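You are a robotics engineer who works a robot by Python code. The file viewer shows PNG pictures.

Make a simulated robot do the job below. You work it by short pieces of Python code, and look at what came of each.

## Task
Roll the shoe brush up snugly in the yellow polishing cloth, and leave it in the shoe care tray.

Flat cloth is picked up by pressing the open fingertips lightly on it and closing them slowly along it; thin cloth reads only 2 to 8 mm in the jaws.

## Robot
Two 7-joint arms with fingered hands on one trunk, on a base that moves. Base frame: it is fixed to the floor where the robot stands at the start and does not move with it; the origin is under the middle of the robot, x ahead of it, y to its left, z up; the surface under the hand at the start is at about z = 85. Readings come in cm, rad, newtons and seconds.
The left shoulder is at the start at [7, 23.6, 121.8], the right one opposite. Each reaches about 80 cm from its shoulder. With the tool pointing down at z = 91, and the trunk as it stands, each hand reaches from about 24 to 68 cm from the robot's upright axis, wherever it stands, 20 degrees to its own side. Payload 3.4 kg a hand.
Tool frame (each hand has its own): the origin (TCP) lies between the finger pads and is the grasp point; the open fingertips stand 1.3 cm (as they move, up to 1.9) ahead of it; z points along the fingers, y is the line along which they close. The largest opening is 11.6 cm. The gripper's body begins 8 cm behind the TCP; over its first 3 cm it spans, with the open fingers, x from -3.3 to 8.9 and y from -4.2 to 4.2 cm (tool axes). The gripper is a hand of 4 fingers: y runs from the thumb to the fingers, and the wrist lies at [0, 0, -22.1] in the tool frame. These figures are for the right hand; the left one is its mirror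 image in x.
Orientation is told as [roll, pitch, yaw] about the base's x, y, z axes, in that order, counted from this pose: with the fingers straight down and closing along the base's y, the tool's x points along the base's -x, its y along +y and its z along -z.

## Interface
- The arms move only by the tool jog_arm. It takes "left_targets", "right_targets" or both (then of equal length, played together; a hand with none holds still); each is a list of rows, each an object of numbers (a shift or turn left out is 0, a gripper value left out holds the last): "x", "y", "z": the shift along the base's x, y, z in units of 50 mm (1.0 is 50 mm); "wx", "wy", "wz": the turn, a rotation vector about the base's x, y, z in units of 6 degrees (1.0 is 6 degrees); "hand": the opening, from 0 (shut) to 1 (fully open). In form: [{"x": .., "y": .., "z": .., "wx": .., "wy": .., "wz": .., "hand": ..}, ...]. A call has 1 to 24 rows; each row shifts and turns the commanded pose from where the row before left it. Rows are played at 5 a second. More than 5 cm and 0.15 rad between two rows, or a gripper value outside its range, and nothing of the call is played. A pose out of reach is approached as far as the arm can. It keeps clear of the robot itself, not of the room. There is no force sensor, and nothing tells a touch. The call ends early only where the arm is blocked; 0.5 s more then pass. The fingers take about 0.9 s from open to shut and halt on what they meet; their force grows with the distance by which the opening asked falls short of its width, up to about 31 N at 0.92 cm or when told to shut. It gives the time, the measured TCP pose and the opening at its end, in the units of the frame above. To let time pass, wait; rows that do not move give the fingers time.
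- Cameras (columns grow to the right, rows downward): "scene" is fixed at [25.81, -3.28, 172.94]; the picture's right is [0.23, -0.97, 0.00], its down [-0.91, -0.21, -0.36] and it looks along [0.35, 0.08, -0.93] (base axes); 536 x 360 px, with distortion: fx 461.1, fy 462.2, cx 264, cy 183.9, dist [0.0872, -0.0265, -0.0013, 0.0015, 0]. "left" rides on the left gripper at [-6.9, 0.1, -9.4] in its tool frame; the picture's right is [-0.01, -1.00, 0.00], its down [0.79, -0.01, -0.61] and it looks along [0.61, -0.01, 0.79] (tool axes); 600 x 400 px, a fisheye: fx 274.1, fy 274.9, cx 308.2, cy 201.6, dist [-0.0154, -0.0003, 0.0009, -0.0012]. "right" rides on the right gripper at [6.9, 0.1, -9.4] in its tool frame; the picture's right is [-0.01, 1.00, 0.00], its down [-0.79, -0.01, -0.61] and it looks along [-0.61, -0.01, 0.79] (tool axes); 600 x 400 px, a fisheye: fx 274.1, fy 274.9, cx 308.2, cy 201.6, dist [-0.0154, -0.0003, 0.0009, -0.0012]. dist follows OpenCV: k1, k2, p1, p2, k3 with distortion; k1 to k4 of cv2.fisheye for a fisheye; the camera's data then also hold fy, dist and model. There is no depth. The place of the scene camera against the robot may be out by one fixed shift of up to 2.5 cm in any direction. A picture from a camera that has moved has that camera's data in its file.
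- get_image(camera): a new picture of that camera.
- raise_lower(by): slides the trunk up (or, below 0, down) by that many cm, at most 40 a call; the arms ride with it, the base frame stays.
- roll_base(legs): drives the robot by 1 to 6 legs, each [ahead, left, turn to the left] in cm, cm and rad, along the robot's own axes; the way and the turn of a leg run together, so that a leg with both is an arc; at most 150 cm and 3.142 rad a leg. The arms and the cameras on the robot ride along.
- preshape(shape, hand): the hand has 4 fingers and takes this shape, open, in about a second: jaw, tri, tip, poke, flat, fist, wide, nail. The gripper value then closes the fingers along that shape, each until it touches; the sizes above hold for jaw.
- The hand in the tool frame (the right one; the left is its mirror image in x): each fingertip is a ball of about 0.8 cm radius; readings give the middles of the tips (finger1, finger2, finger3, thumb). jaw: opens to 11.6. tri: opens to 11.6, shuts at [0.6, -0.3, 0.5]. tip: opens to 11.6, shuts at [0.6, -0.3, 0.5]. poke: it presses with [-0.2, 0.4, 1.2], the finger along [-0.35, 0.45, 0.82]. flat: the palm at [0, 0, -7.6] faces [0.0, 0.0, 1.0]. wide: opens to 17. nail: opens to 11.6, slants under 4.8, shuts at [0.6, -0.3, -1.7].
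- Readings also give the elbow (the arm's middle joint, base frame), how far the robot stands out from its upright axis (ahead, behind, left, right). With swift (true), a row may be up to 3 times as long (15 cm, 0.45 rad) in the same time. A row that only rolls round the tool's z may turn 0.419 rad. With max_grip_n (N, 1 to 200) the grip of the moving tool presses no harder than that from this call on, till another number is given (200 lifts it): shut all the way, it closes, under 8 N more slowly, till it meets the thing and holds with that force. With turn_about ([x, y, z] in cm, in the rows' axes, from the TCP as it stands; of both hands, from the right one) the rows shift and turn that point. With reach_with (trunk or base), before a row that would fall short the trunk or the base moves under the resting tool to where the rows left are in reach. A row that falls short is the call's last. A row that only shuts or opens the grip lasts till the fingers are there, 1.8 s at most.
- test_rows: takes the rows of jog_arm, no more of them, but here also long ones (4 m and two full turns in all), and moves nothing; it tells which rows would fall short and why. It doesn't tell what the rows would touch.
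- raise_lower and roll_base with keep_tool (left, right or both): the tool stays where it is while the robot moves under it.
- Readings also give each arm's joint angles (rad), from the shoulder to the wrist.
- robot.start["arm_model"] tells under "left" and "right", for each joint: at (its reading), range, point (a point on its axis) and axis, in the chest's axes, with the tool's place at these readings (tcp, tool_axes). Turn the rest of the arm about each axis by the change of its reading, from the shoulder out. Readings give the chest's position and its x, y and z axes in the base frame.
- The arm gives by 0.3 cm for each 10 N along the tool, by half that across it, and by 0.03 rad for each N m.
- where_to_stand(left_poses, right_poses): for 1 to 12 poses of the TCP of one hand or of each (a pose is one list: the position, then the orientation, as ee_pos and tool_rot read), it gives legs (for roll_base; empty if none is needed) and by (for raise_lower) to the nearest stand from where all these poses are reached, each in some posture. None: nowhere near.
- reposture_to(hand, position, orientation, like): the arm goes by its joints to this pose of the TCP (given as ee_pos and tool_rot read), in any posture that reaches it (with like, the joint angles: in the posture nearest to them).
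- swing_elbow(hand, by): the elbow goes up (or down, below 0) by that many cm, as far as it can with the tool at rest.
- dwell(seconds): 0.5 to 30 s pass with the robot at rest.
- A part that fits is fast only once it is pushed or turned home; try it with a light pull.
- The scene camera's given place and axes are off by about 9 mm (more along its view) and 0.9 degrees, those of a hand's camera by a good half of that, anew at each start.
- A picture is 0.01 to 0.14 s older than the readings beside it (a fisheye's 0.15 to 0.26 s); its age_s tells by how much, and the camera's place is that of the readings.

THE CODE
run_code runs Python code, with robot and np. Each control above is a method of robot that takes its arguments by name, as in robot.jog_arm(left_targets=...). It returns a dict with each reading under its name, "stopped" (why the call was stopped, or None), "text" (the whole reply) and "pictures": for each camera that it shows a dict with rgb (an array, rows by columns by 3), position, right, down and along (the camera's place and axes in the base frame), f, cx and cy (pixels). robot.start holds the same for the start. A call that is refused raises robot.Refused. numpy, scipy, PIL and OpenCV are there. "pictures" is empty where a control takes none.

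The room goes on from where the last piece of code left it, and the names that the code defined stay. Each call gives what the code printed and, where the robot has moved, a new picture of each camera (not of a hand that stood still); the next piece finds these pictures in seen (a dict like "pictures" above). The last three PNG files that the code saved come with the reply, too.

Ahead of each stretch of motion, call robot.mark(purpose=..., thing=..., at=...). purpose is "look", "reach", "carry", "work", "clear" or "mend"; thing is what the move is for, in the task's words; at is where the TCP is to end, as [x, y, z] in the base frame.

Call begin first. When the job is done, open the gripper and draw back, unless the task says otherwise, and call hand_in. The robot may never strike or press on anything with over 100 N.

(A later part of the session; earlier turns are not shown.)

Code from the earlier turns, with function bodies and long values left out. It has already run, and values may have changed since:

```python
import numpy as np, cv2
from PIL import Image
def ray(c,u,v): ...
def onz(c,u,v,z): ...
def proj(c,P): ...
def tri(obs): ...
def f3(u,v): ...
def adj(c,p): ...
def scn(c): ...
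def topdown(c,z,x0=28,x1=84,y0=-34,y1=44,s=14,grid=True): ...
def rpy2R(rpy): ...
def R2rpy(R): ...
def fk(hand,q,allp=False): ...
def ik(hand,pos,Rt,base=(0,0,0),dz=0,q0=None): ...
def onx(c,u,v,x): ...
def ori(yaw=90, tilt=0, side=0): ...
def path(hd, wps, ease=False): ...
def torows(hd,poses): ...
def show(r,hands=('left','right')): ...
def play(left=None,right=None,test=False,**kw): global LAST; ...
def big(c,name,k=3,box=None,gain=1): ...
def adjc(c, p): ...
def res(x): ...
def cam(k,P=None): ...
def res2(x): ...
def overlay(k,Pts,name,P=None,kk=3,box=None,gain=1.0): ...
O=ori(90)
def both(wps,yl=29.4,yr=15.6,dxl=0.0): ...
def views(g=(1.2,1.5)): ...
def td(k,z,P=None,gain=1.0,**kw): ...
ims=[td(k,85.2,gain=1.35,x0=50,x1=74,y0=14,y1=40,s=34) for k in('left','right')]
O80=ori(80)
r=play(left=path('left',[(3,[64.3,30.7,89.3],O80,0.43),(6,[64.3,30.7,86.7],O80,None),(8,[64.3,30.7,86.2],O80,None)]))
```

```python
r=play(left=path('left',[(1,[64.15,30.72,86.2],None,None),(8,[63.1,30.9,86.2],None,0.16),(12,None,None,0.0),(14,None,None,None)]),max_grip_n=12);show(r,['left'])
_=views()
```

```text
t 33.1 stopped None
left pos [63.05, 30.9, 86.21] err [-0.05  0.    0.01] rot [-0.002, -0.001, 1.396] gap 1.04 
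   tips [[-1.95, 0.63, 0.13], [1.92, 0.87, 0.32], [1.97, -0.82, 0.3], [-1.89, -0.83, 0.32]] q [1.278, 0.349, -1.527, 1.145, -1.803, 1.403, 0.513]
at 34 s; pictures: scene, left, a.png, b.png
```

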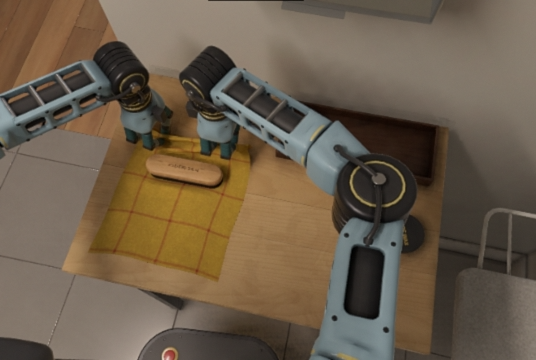

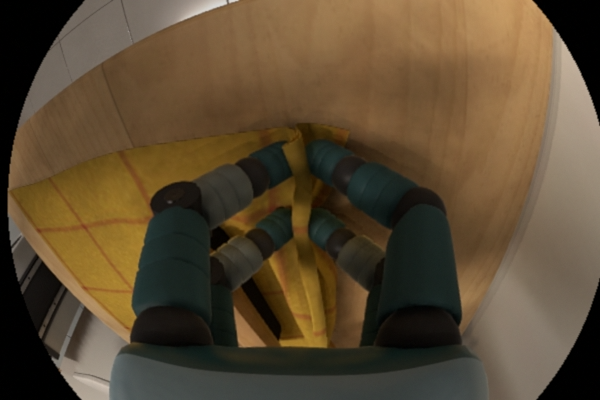

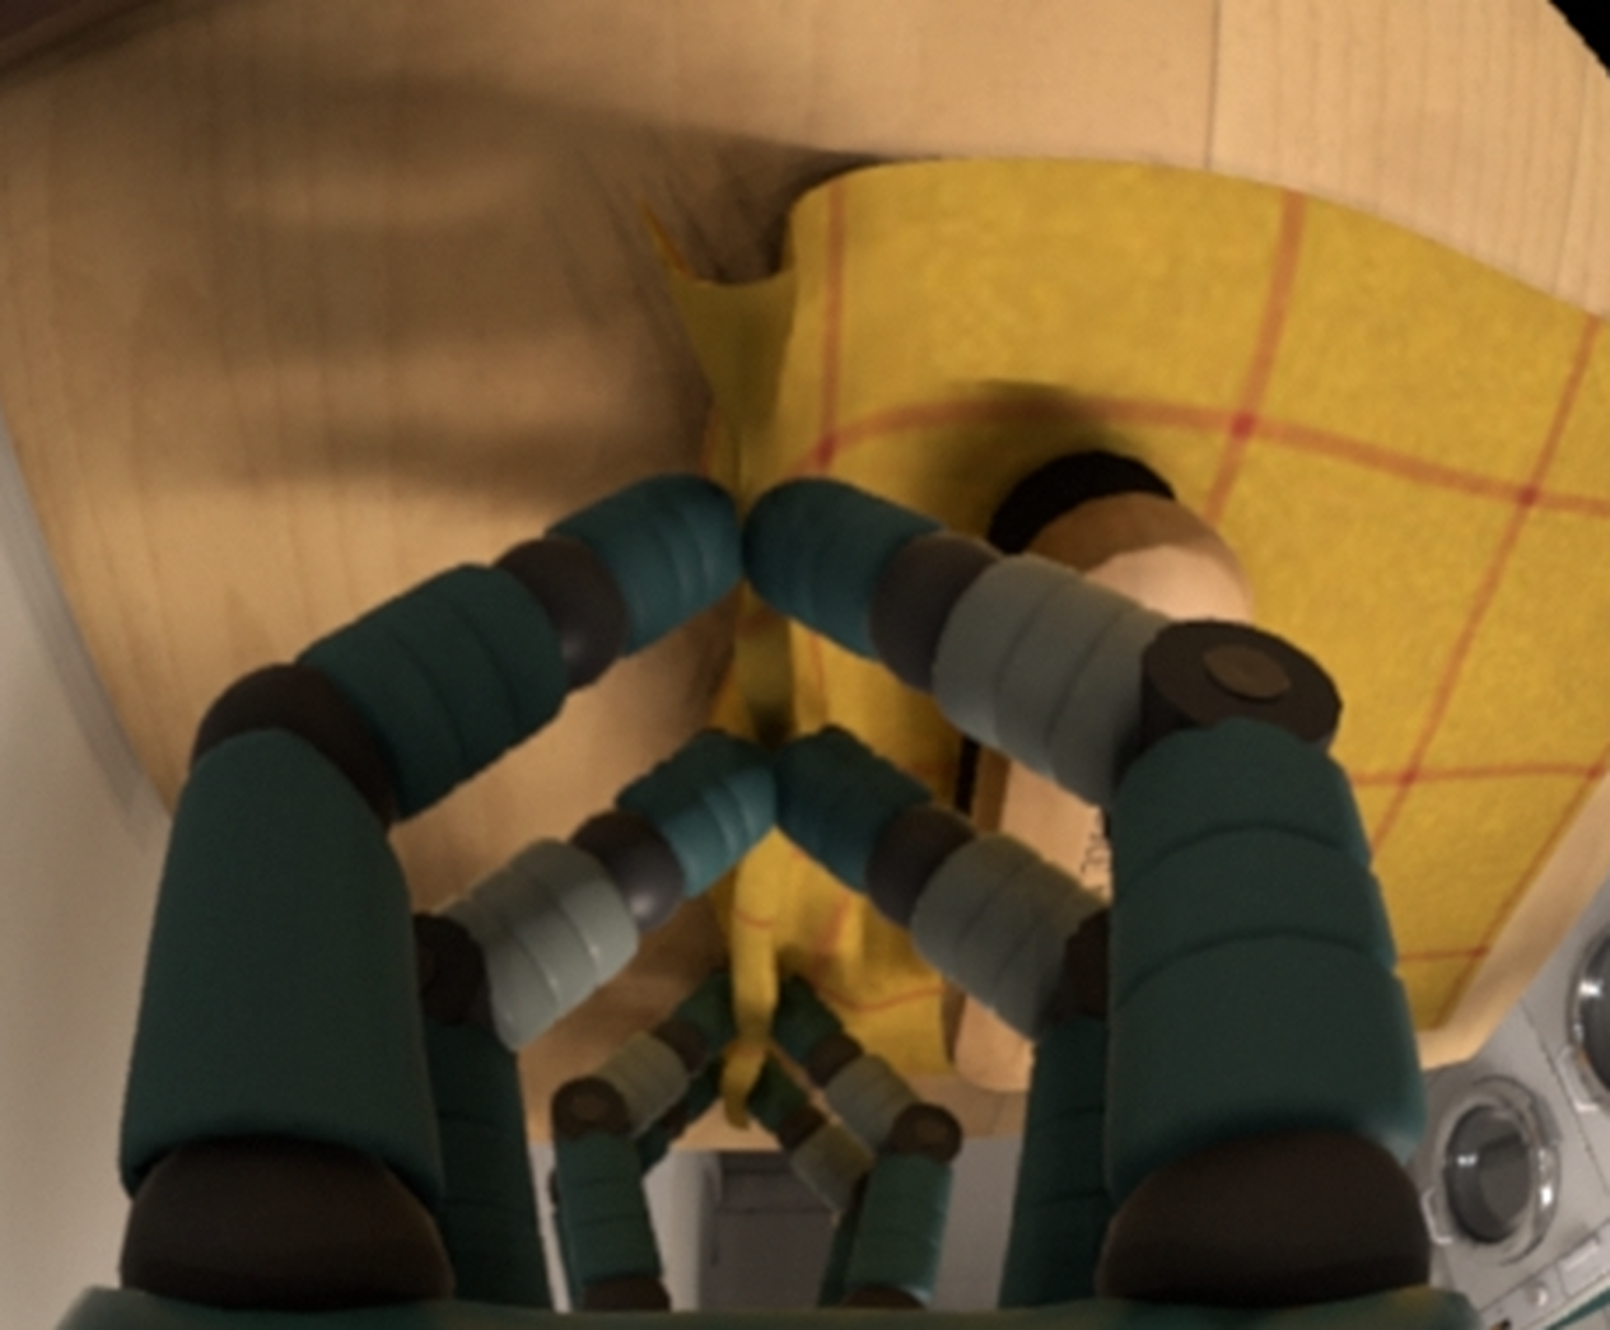

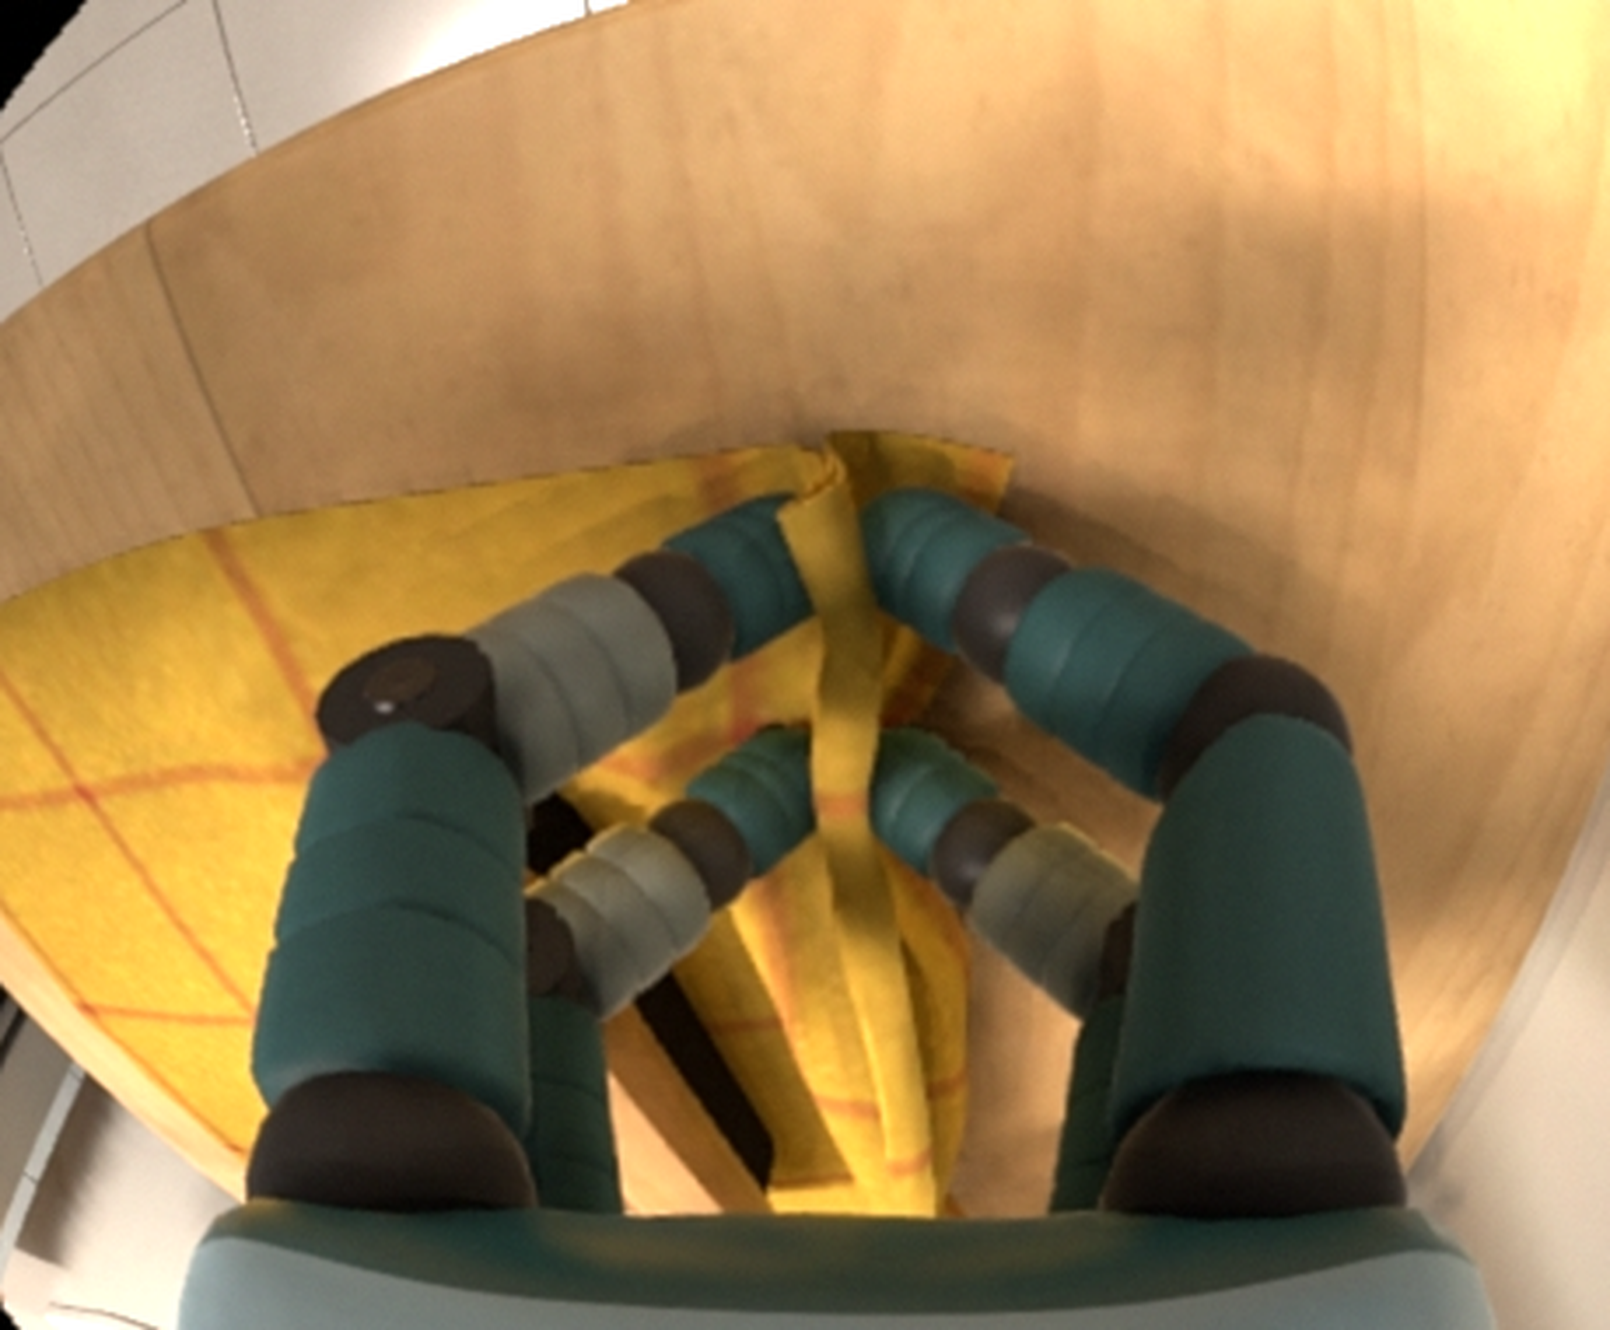

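```python
robot.mark(purpose='work',thing='yellow polishing cloth',at=[54.6,15.6,90.5])
pl=path('left',[(3,[62.2,30.6,88.3],ori(83),None),(6,[60.3,30.1,90.1],ori(86),None),(9,[58.3,29.8,90.8],ori(89),None),(12,[56.8,29.6,90.5],O,None)])
pr=path('right',[(3,[61.3,15.6,91.4],O,None),(6,[59.3,15.6,92.1],O,None),(9,[56.8,15.6,91.8],O,None),(12,[54.7,15.6,90.5],O,None)])
r=play(pl,pr);show(r)
_=views()
```

```text
t 36.9 stopped None
left pos [56.87, 29.74, 90.41] err [ 0.07  0.14 -0.09] rot [0.004, 0.002, 1.563] gap 0.91 
   tips [[-1.89, 0.6, 0.23], [1.92, 0.87, 0.32], [1.97, -0.82, 0.3], [-1.75, -0.9, 0.37]] q [1.304, 0.525, -1.501, 1.566, -1.799, 1.504, 0.916]
right pos [54.75, 15.41, 90.57] err [ 0.05 -0.19  0.07] rot [-0.006, 0.0, 1.569] gap 1.19 
   tips [[1.89, 0.48, 0.13], [-1.93, 0.6, 0.09], [-1.92, -0.48, 0.14], [1.88, -1.05, 0.13]] q [1.407, 0.391, -1.648, 1.627, -1.738, 1.438, 1.374]
at 37 s; pictures: scene, right, left, a.png, b.png
```

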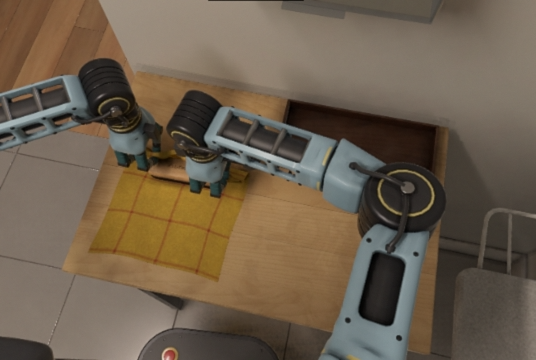

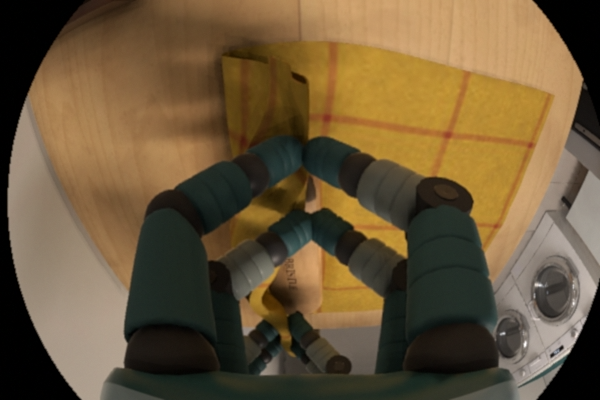

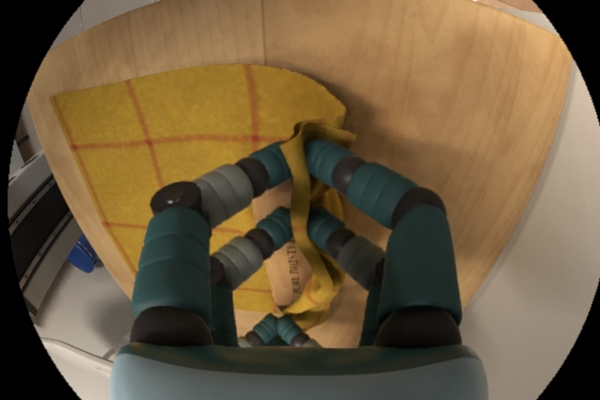

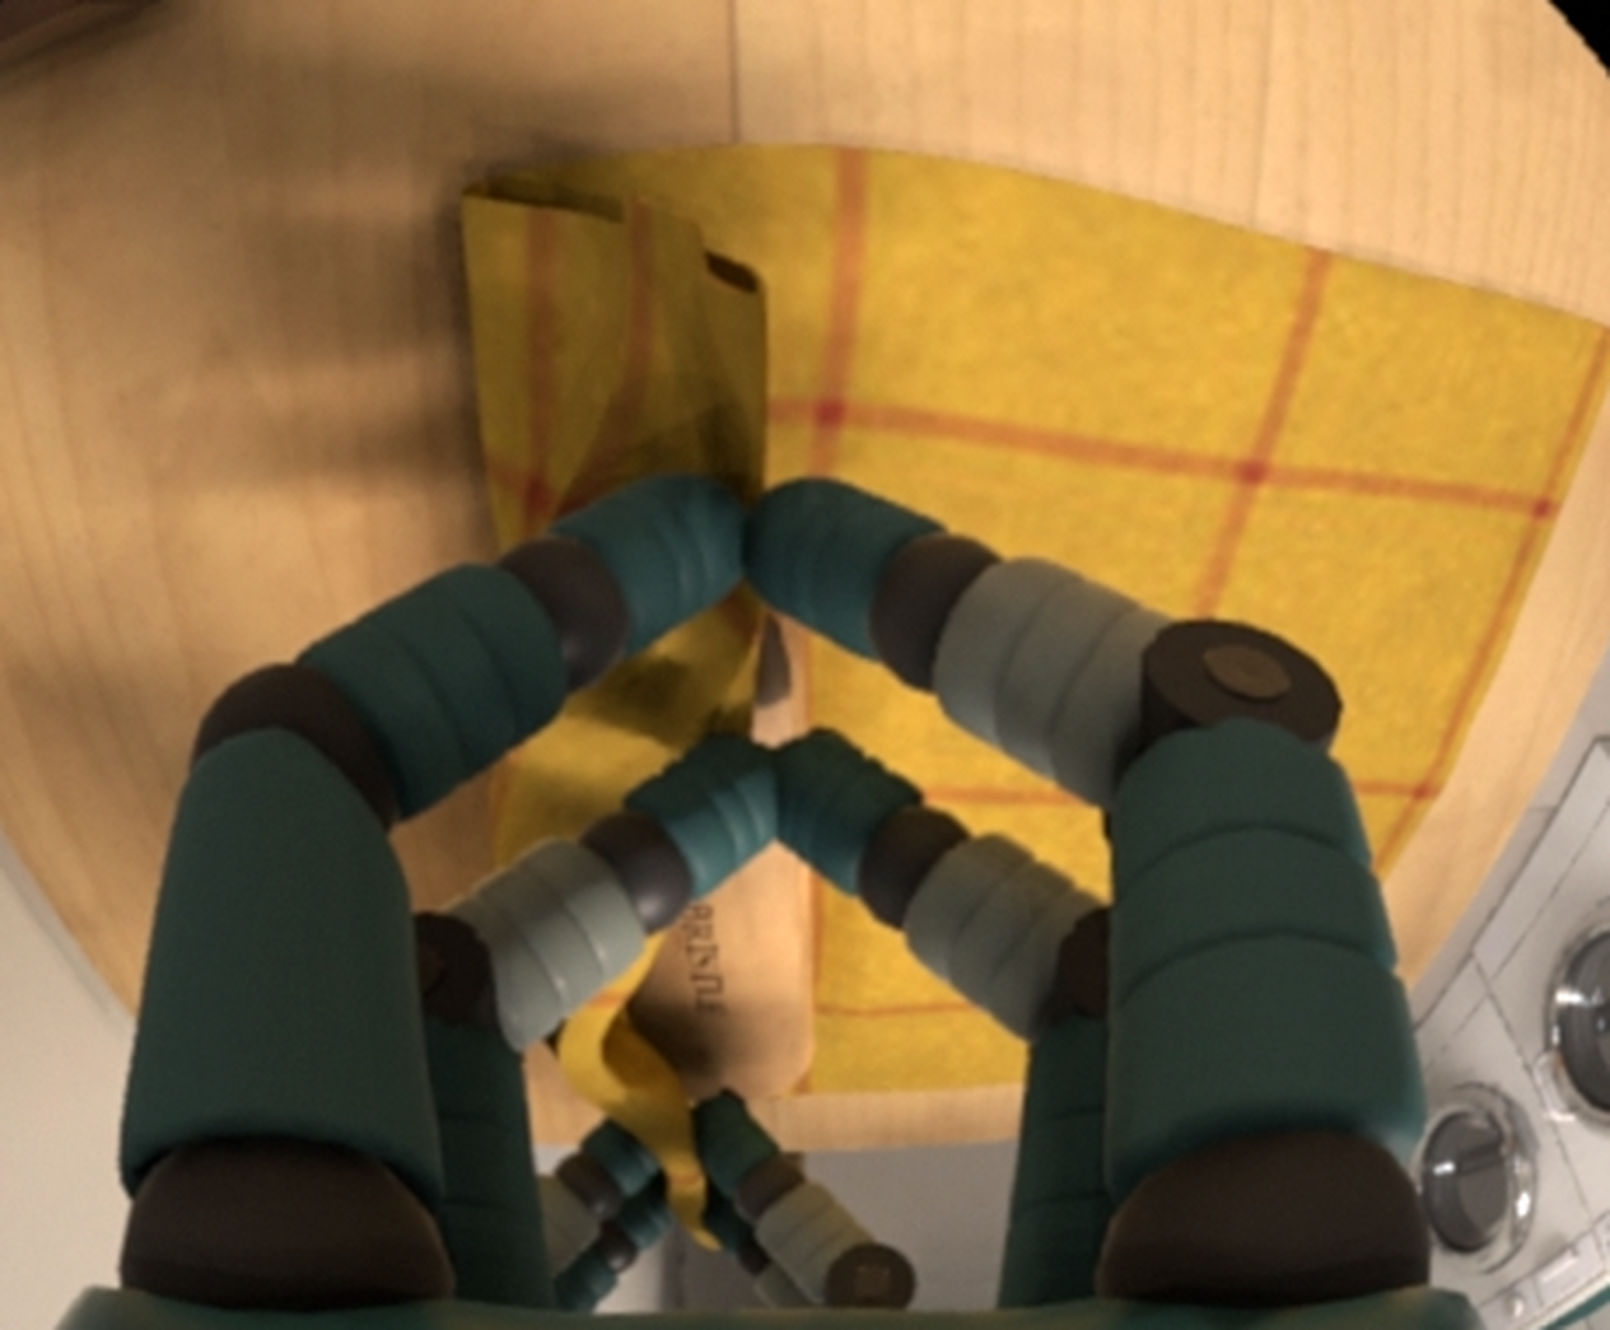

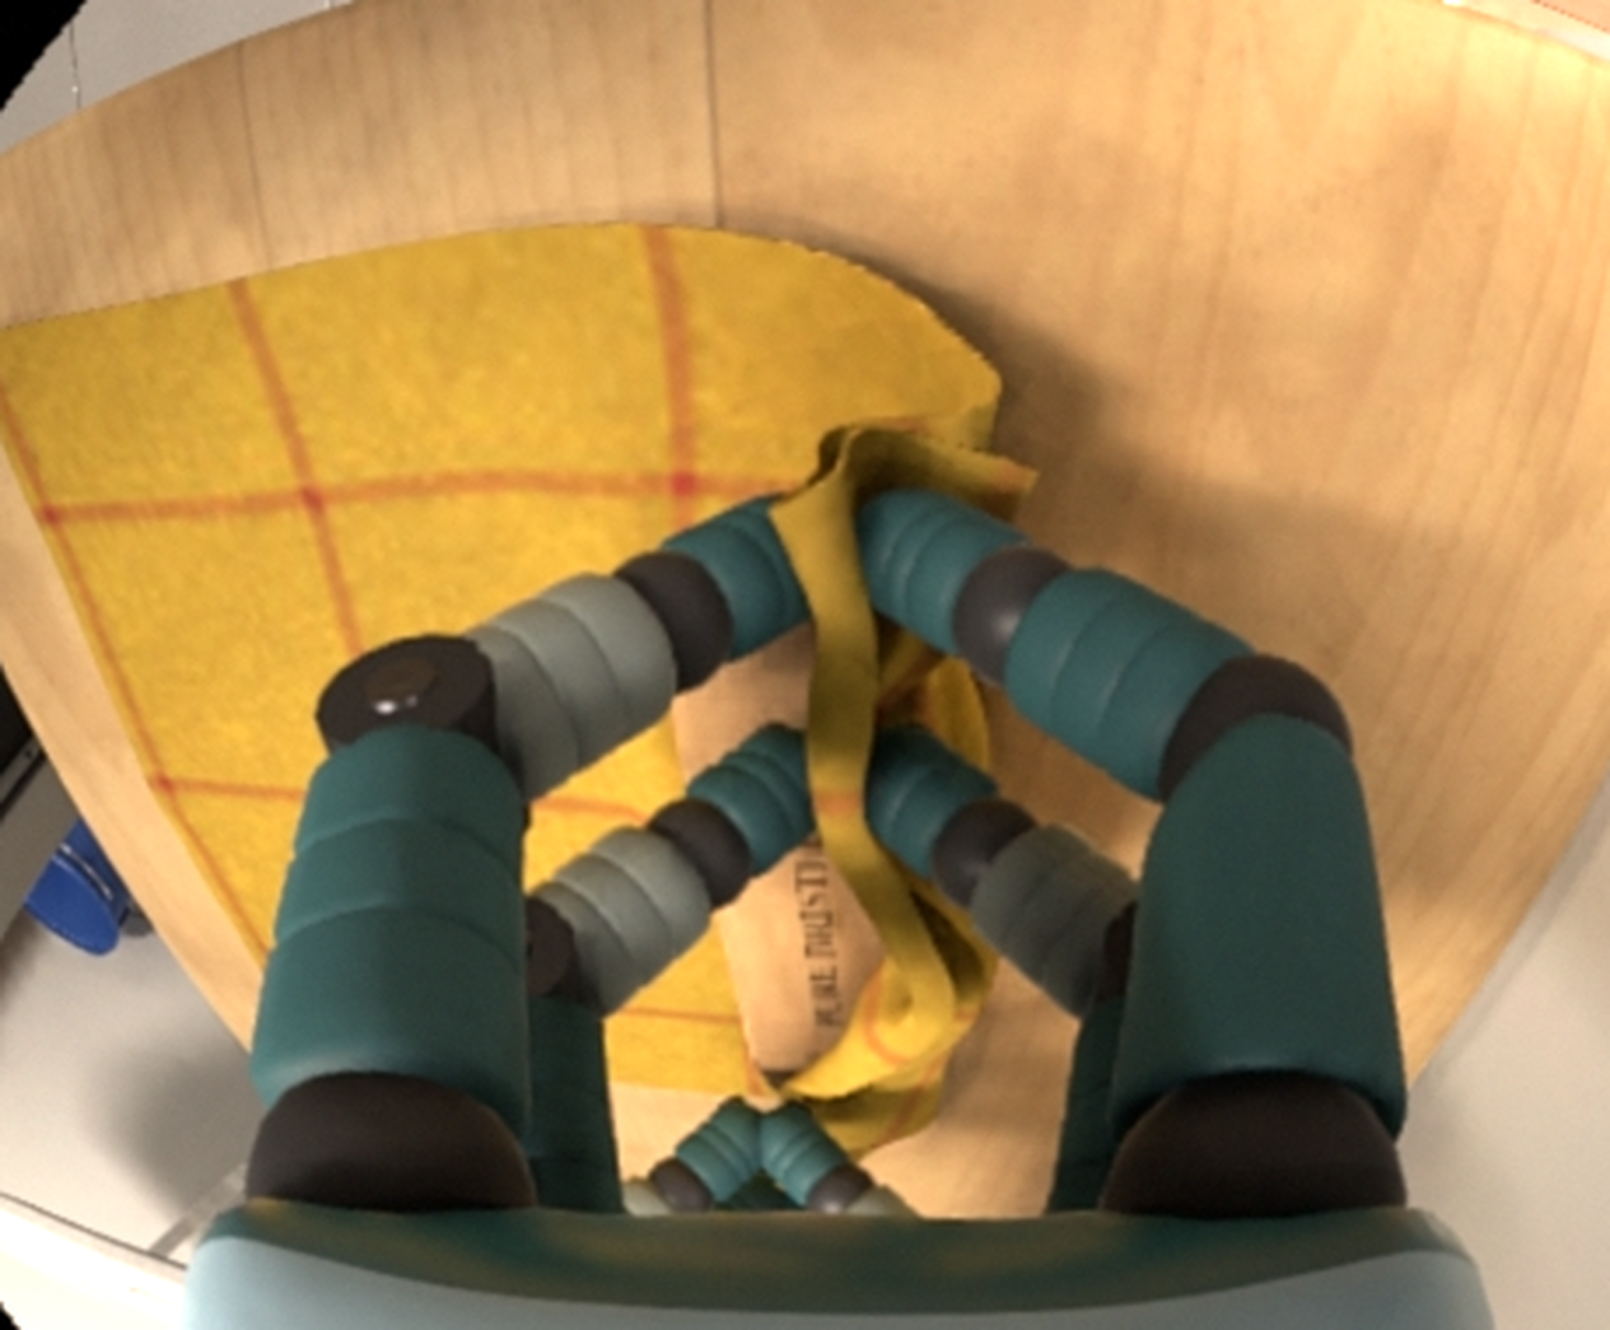

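```python
P6=dict(seen)
ims=[td(k,88.7,gain=1.35,x0=48,x1=66,y0=8,y1=37,s=30) for k in('left','right')]
ims2=[td(k,85.2,gain=1.35,x0=48,x1=66,y0=8,y1=37,s=30) for k in('left','right')]
Image.fromarray(np.vstack([np.hstack(ims),np.hstack(ims2)])).save('c.png')
Image.fromarray(td('scene',88.7,gain=1.3,x0=45,x1=70,y0=6,y1=40,s=30)).save('a.png')
```

```text
at 37 s; pictures: c.png, a.png
```

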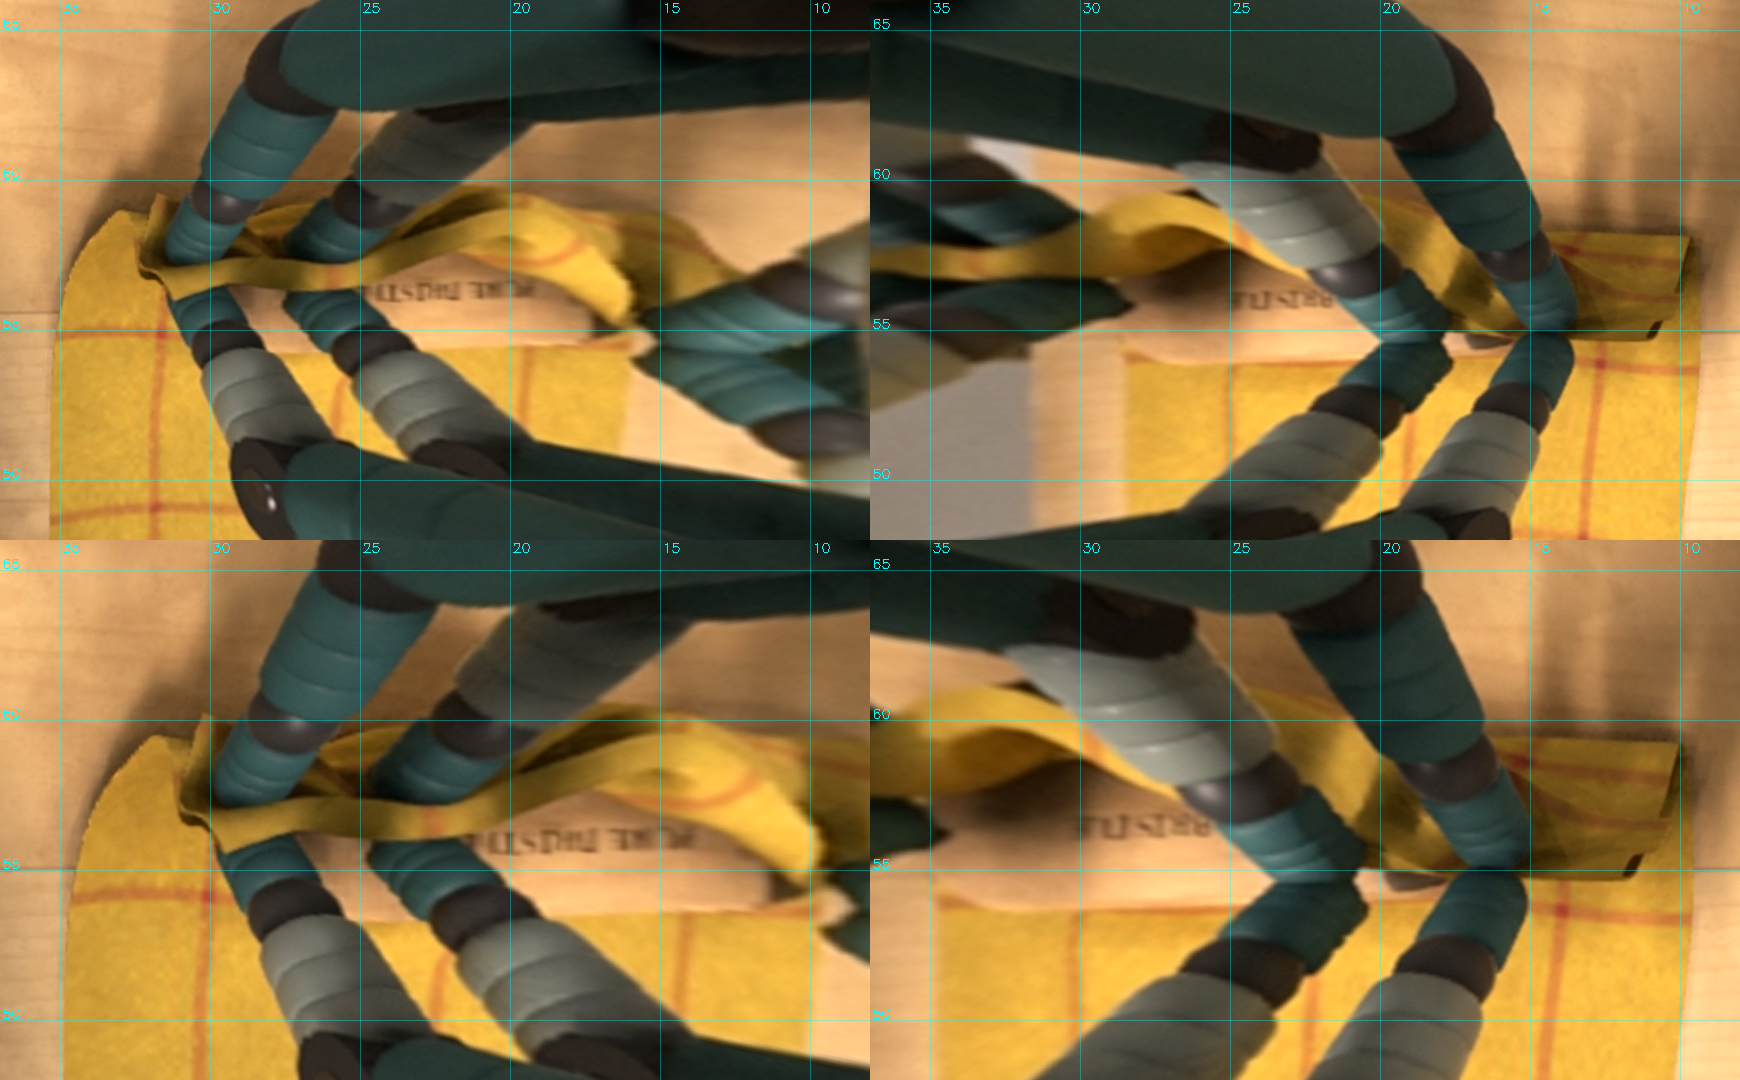

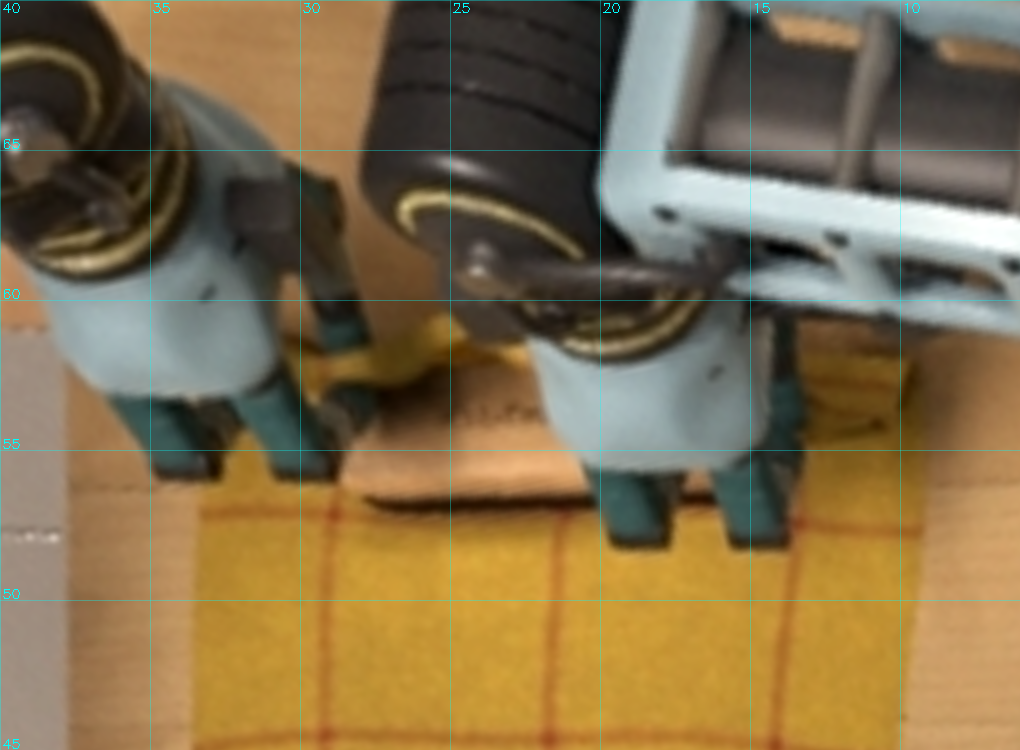

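```python
pl=path('left',[(3,[56.7,31.0,90.8],O,None),(7,[55.6,31.8,90.6],O,None)])
pr=path('right',[(3,[54.4,15.2,91.0],O,None),(7,[53.5,14.9,90.6],O,None)])
r=play(pl,pr);show(r)
_=views()
```

```text
t 38.9 stopped None
left pos [55.57, 31.69, 90.51] err [-0.03 -0.11 -0.09] rot [0.004, 0.004, 1.563] gap 0.91 
   tips [[-1.89, 0.6, 0.23], [1.92, 0.87, 0.32], [1.97, -0.82, 0.3], [-1.75, -0.9, 0.37]] q [1.299, 0.614, -1.496, 1.651, -1.796, 1.504, 0.911]
right pos [53.51, 14.83, 90.57] err [ 0.01 -0.07 -0.03] rot [-0.004, -0.002, 1.571] gap 1.19 
   tips [[1.89, 0.48, 0.13], [-1.93, 0.6, 0.09], [-1.92, -0.48, 0.14], [1.88, -1.05, 0.13]] q [1.403, 0.424, -1.651, 1.695, -1.749, 1.438, 1.407]
at 39 s; pictures: scene, right, left, a.png, b.png
```

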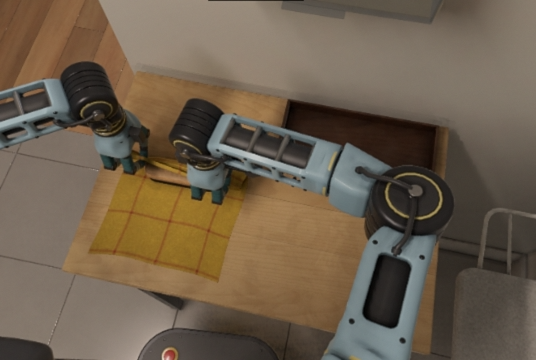

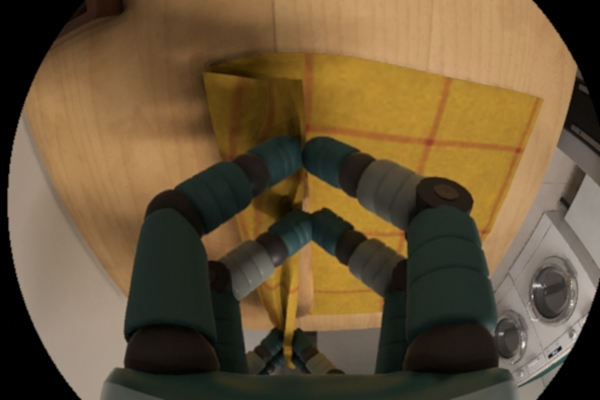

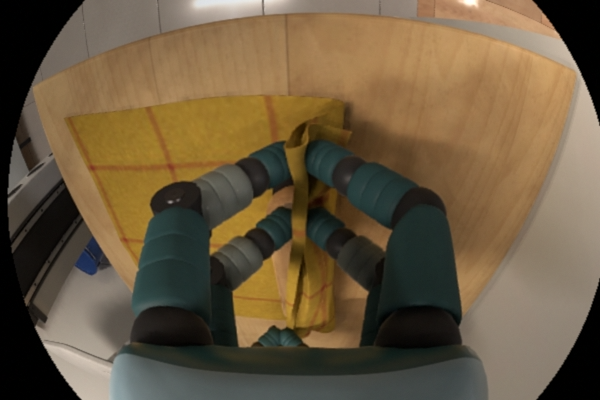

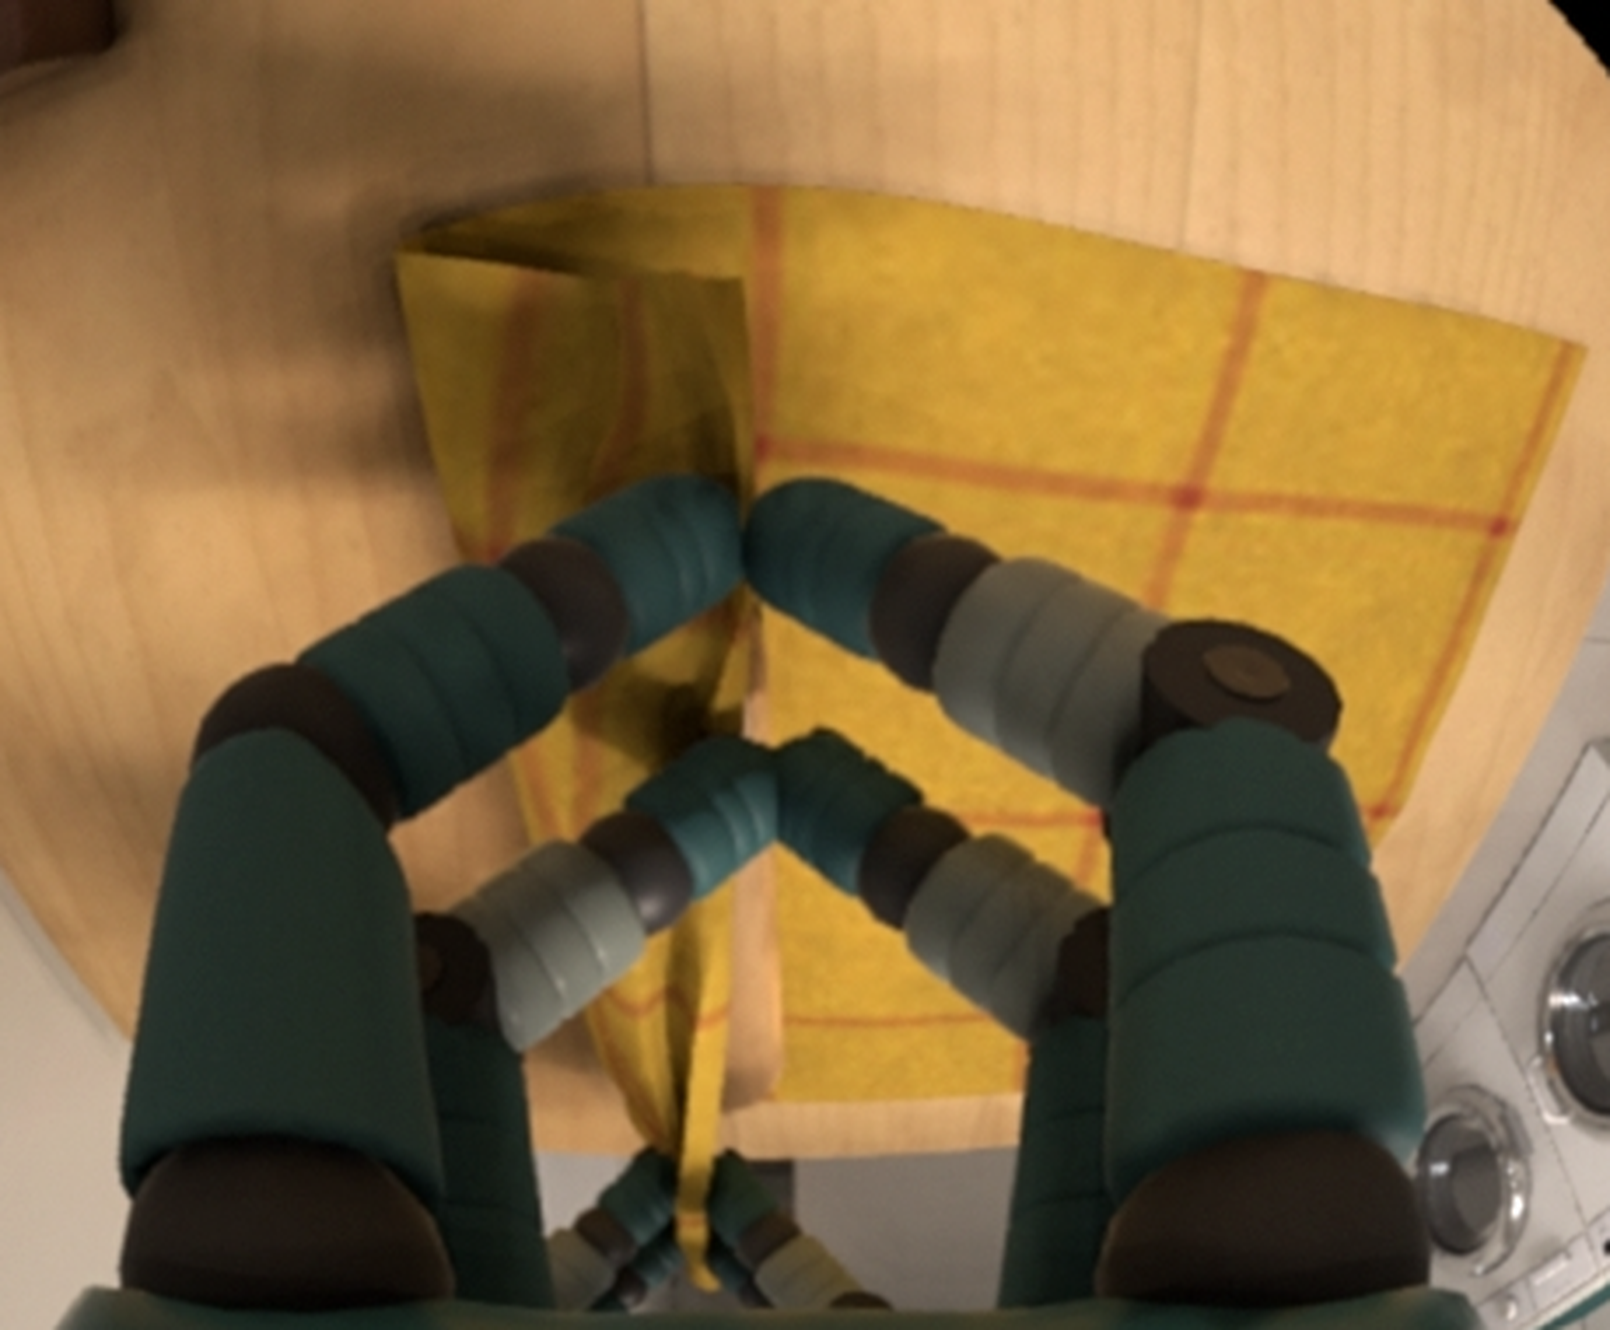

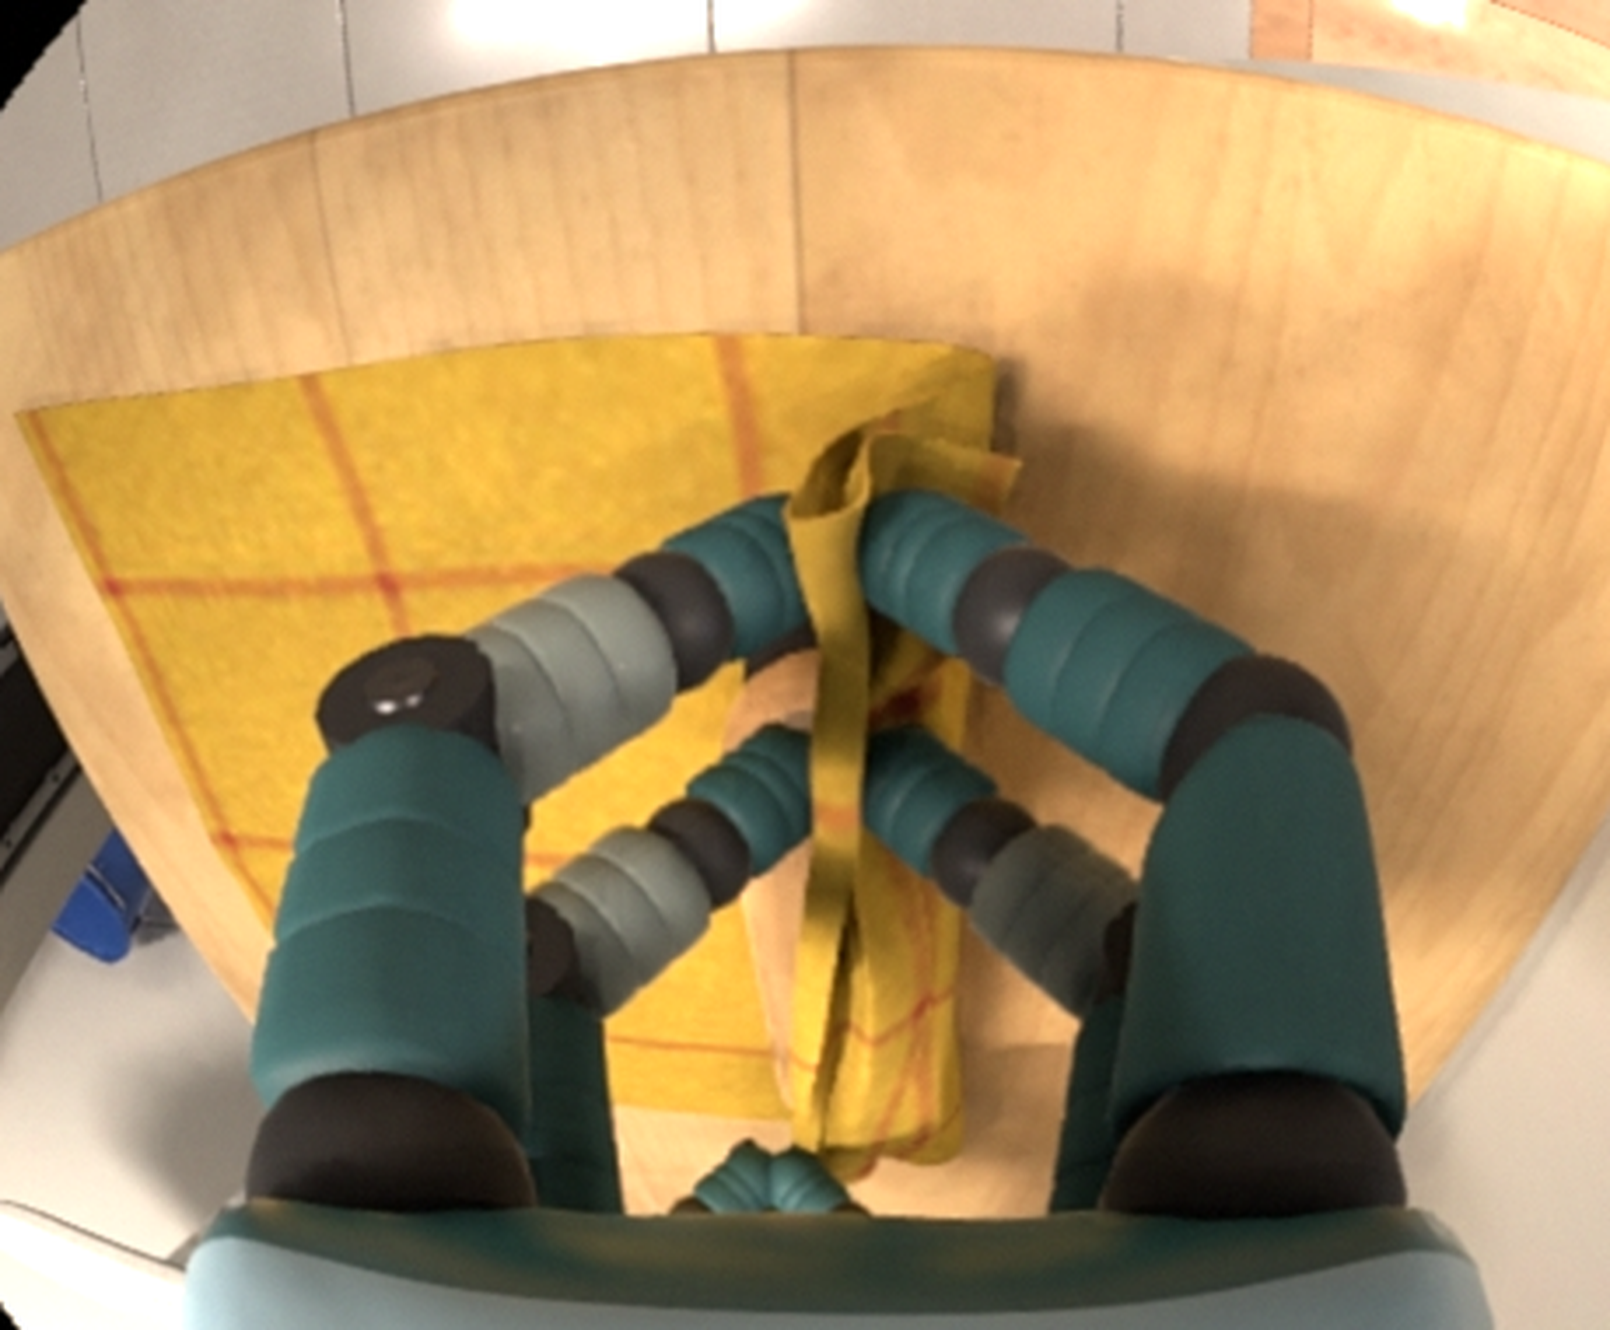

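```python
pl=path('left',[(2,[54.9,31.8,90.3],O,None),(5,[53.2,31.8,90.2],O,0.28),(8,[52.0,31.8,90.2],O,None),(12,[53.5,30.6,93.0],O,None)])
pr=path('right',[(2,[53.2,14.9,90.2],O,None),(5,[51.8,14.9,90.1],O,0.28),(8,[51.2,14.9,90.2],O,None),(12,[53.5,15.3,93.0],O,None)])
r=play(pl,pr);show(r)
_=views()
```

```text
t 42.0 stopped None
left pos [53.5, 30.53, 93.05] err [ 0.   -0.07  0.05] rot [-0.004, 0.003, 1.573] gap 3.29 
   tips [[-1.9, 2.44, 0.46], [1.97, 2.43, 0.52], [1.88, -2.36, 0.51], [-1.85, -2.44, 0.64]] q [1.323, 0.635, -1.471, 1.768, -1.78, 1.559, 1.007]
right pos [53.7, 15.15, 93.11] err [ 0.2  -0.15  0.11] rot [-0.004, 0.0, 1.569] gap 3.3 
   tips [[1.88, 2.53, 0.49], [-1.9, 2.36, 0.45], [-1.92, -2.33, 0.45], [1.79, -2.36, 0.46]] q [1.438, 0.419, -1.616, 1.702, -1.71, 1.487, 1.412]
at 42 s; pictures: scene, right, left, a.png, b.png
```

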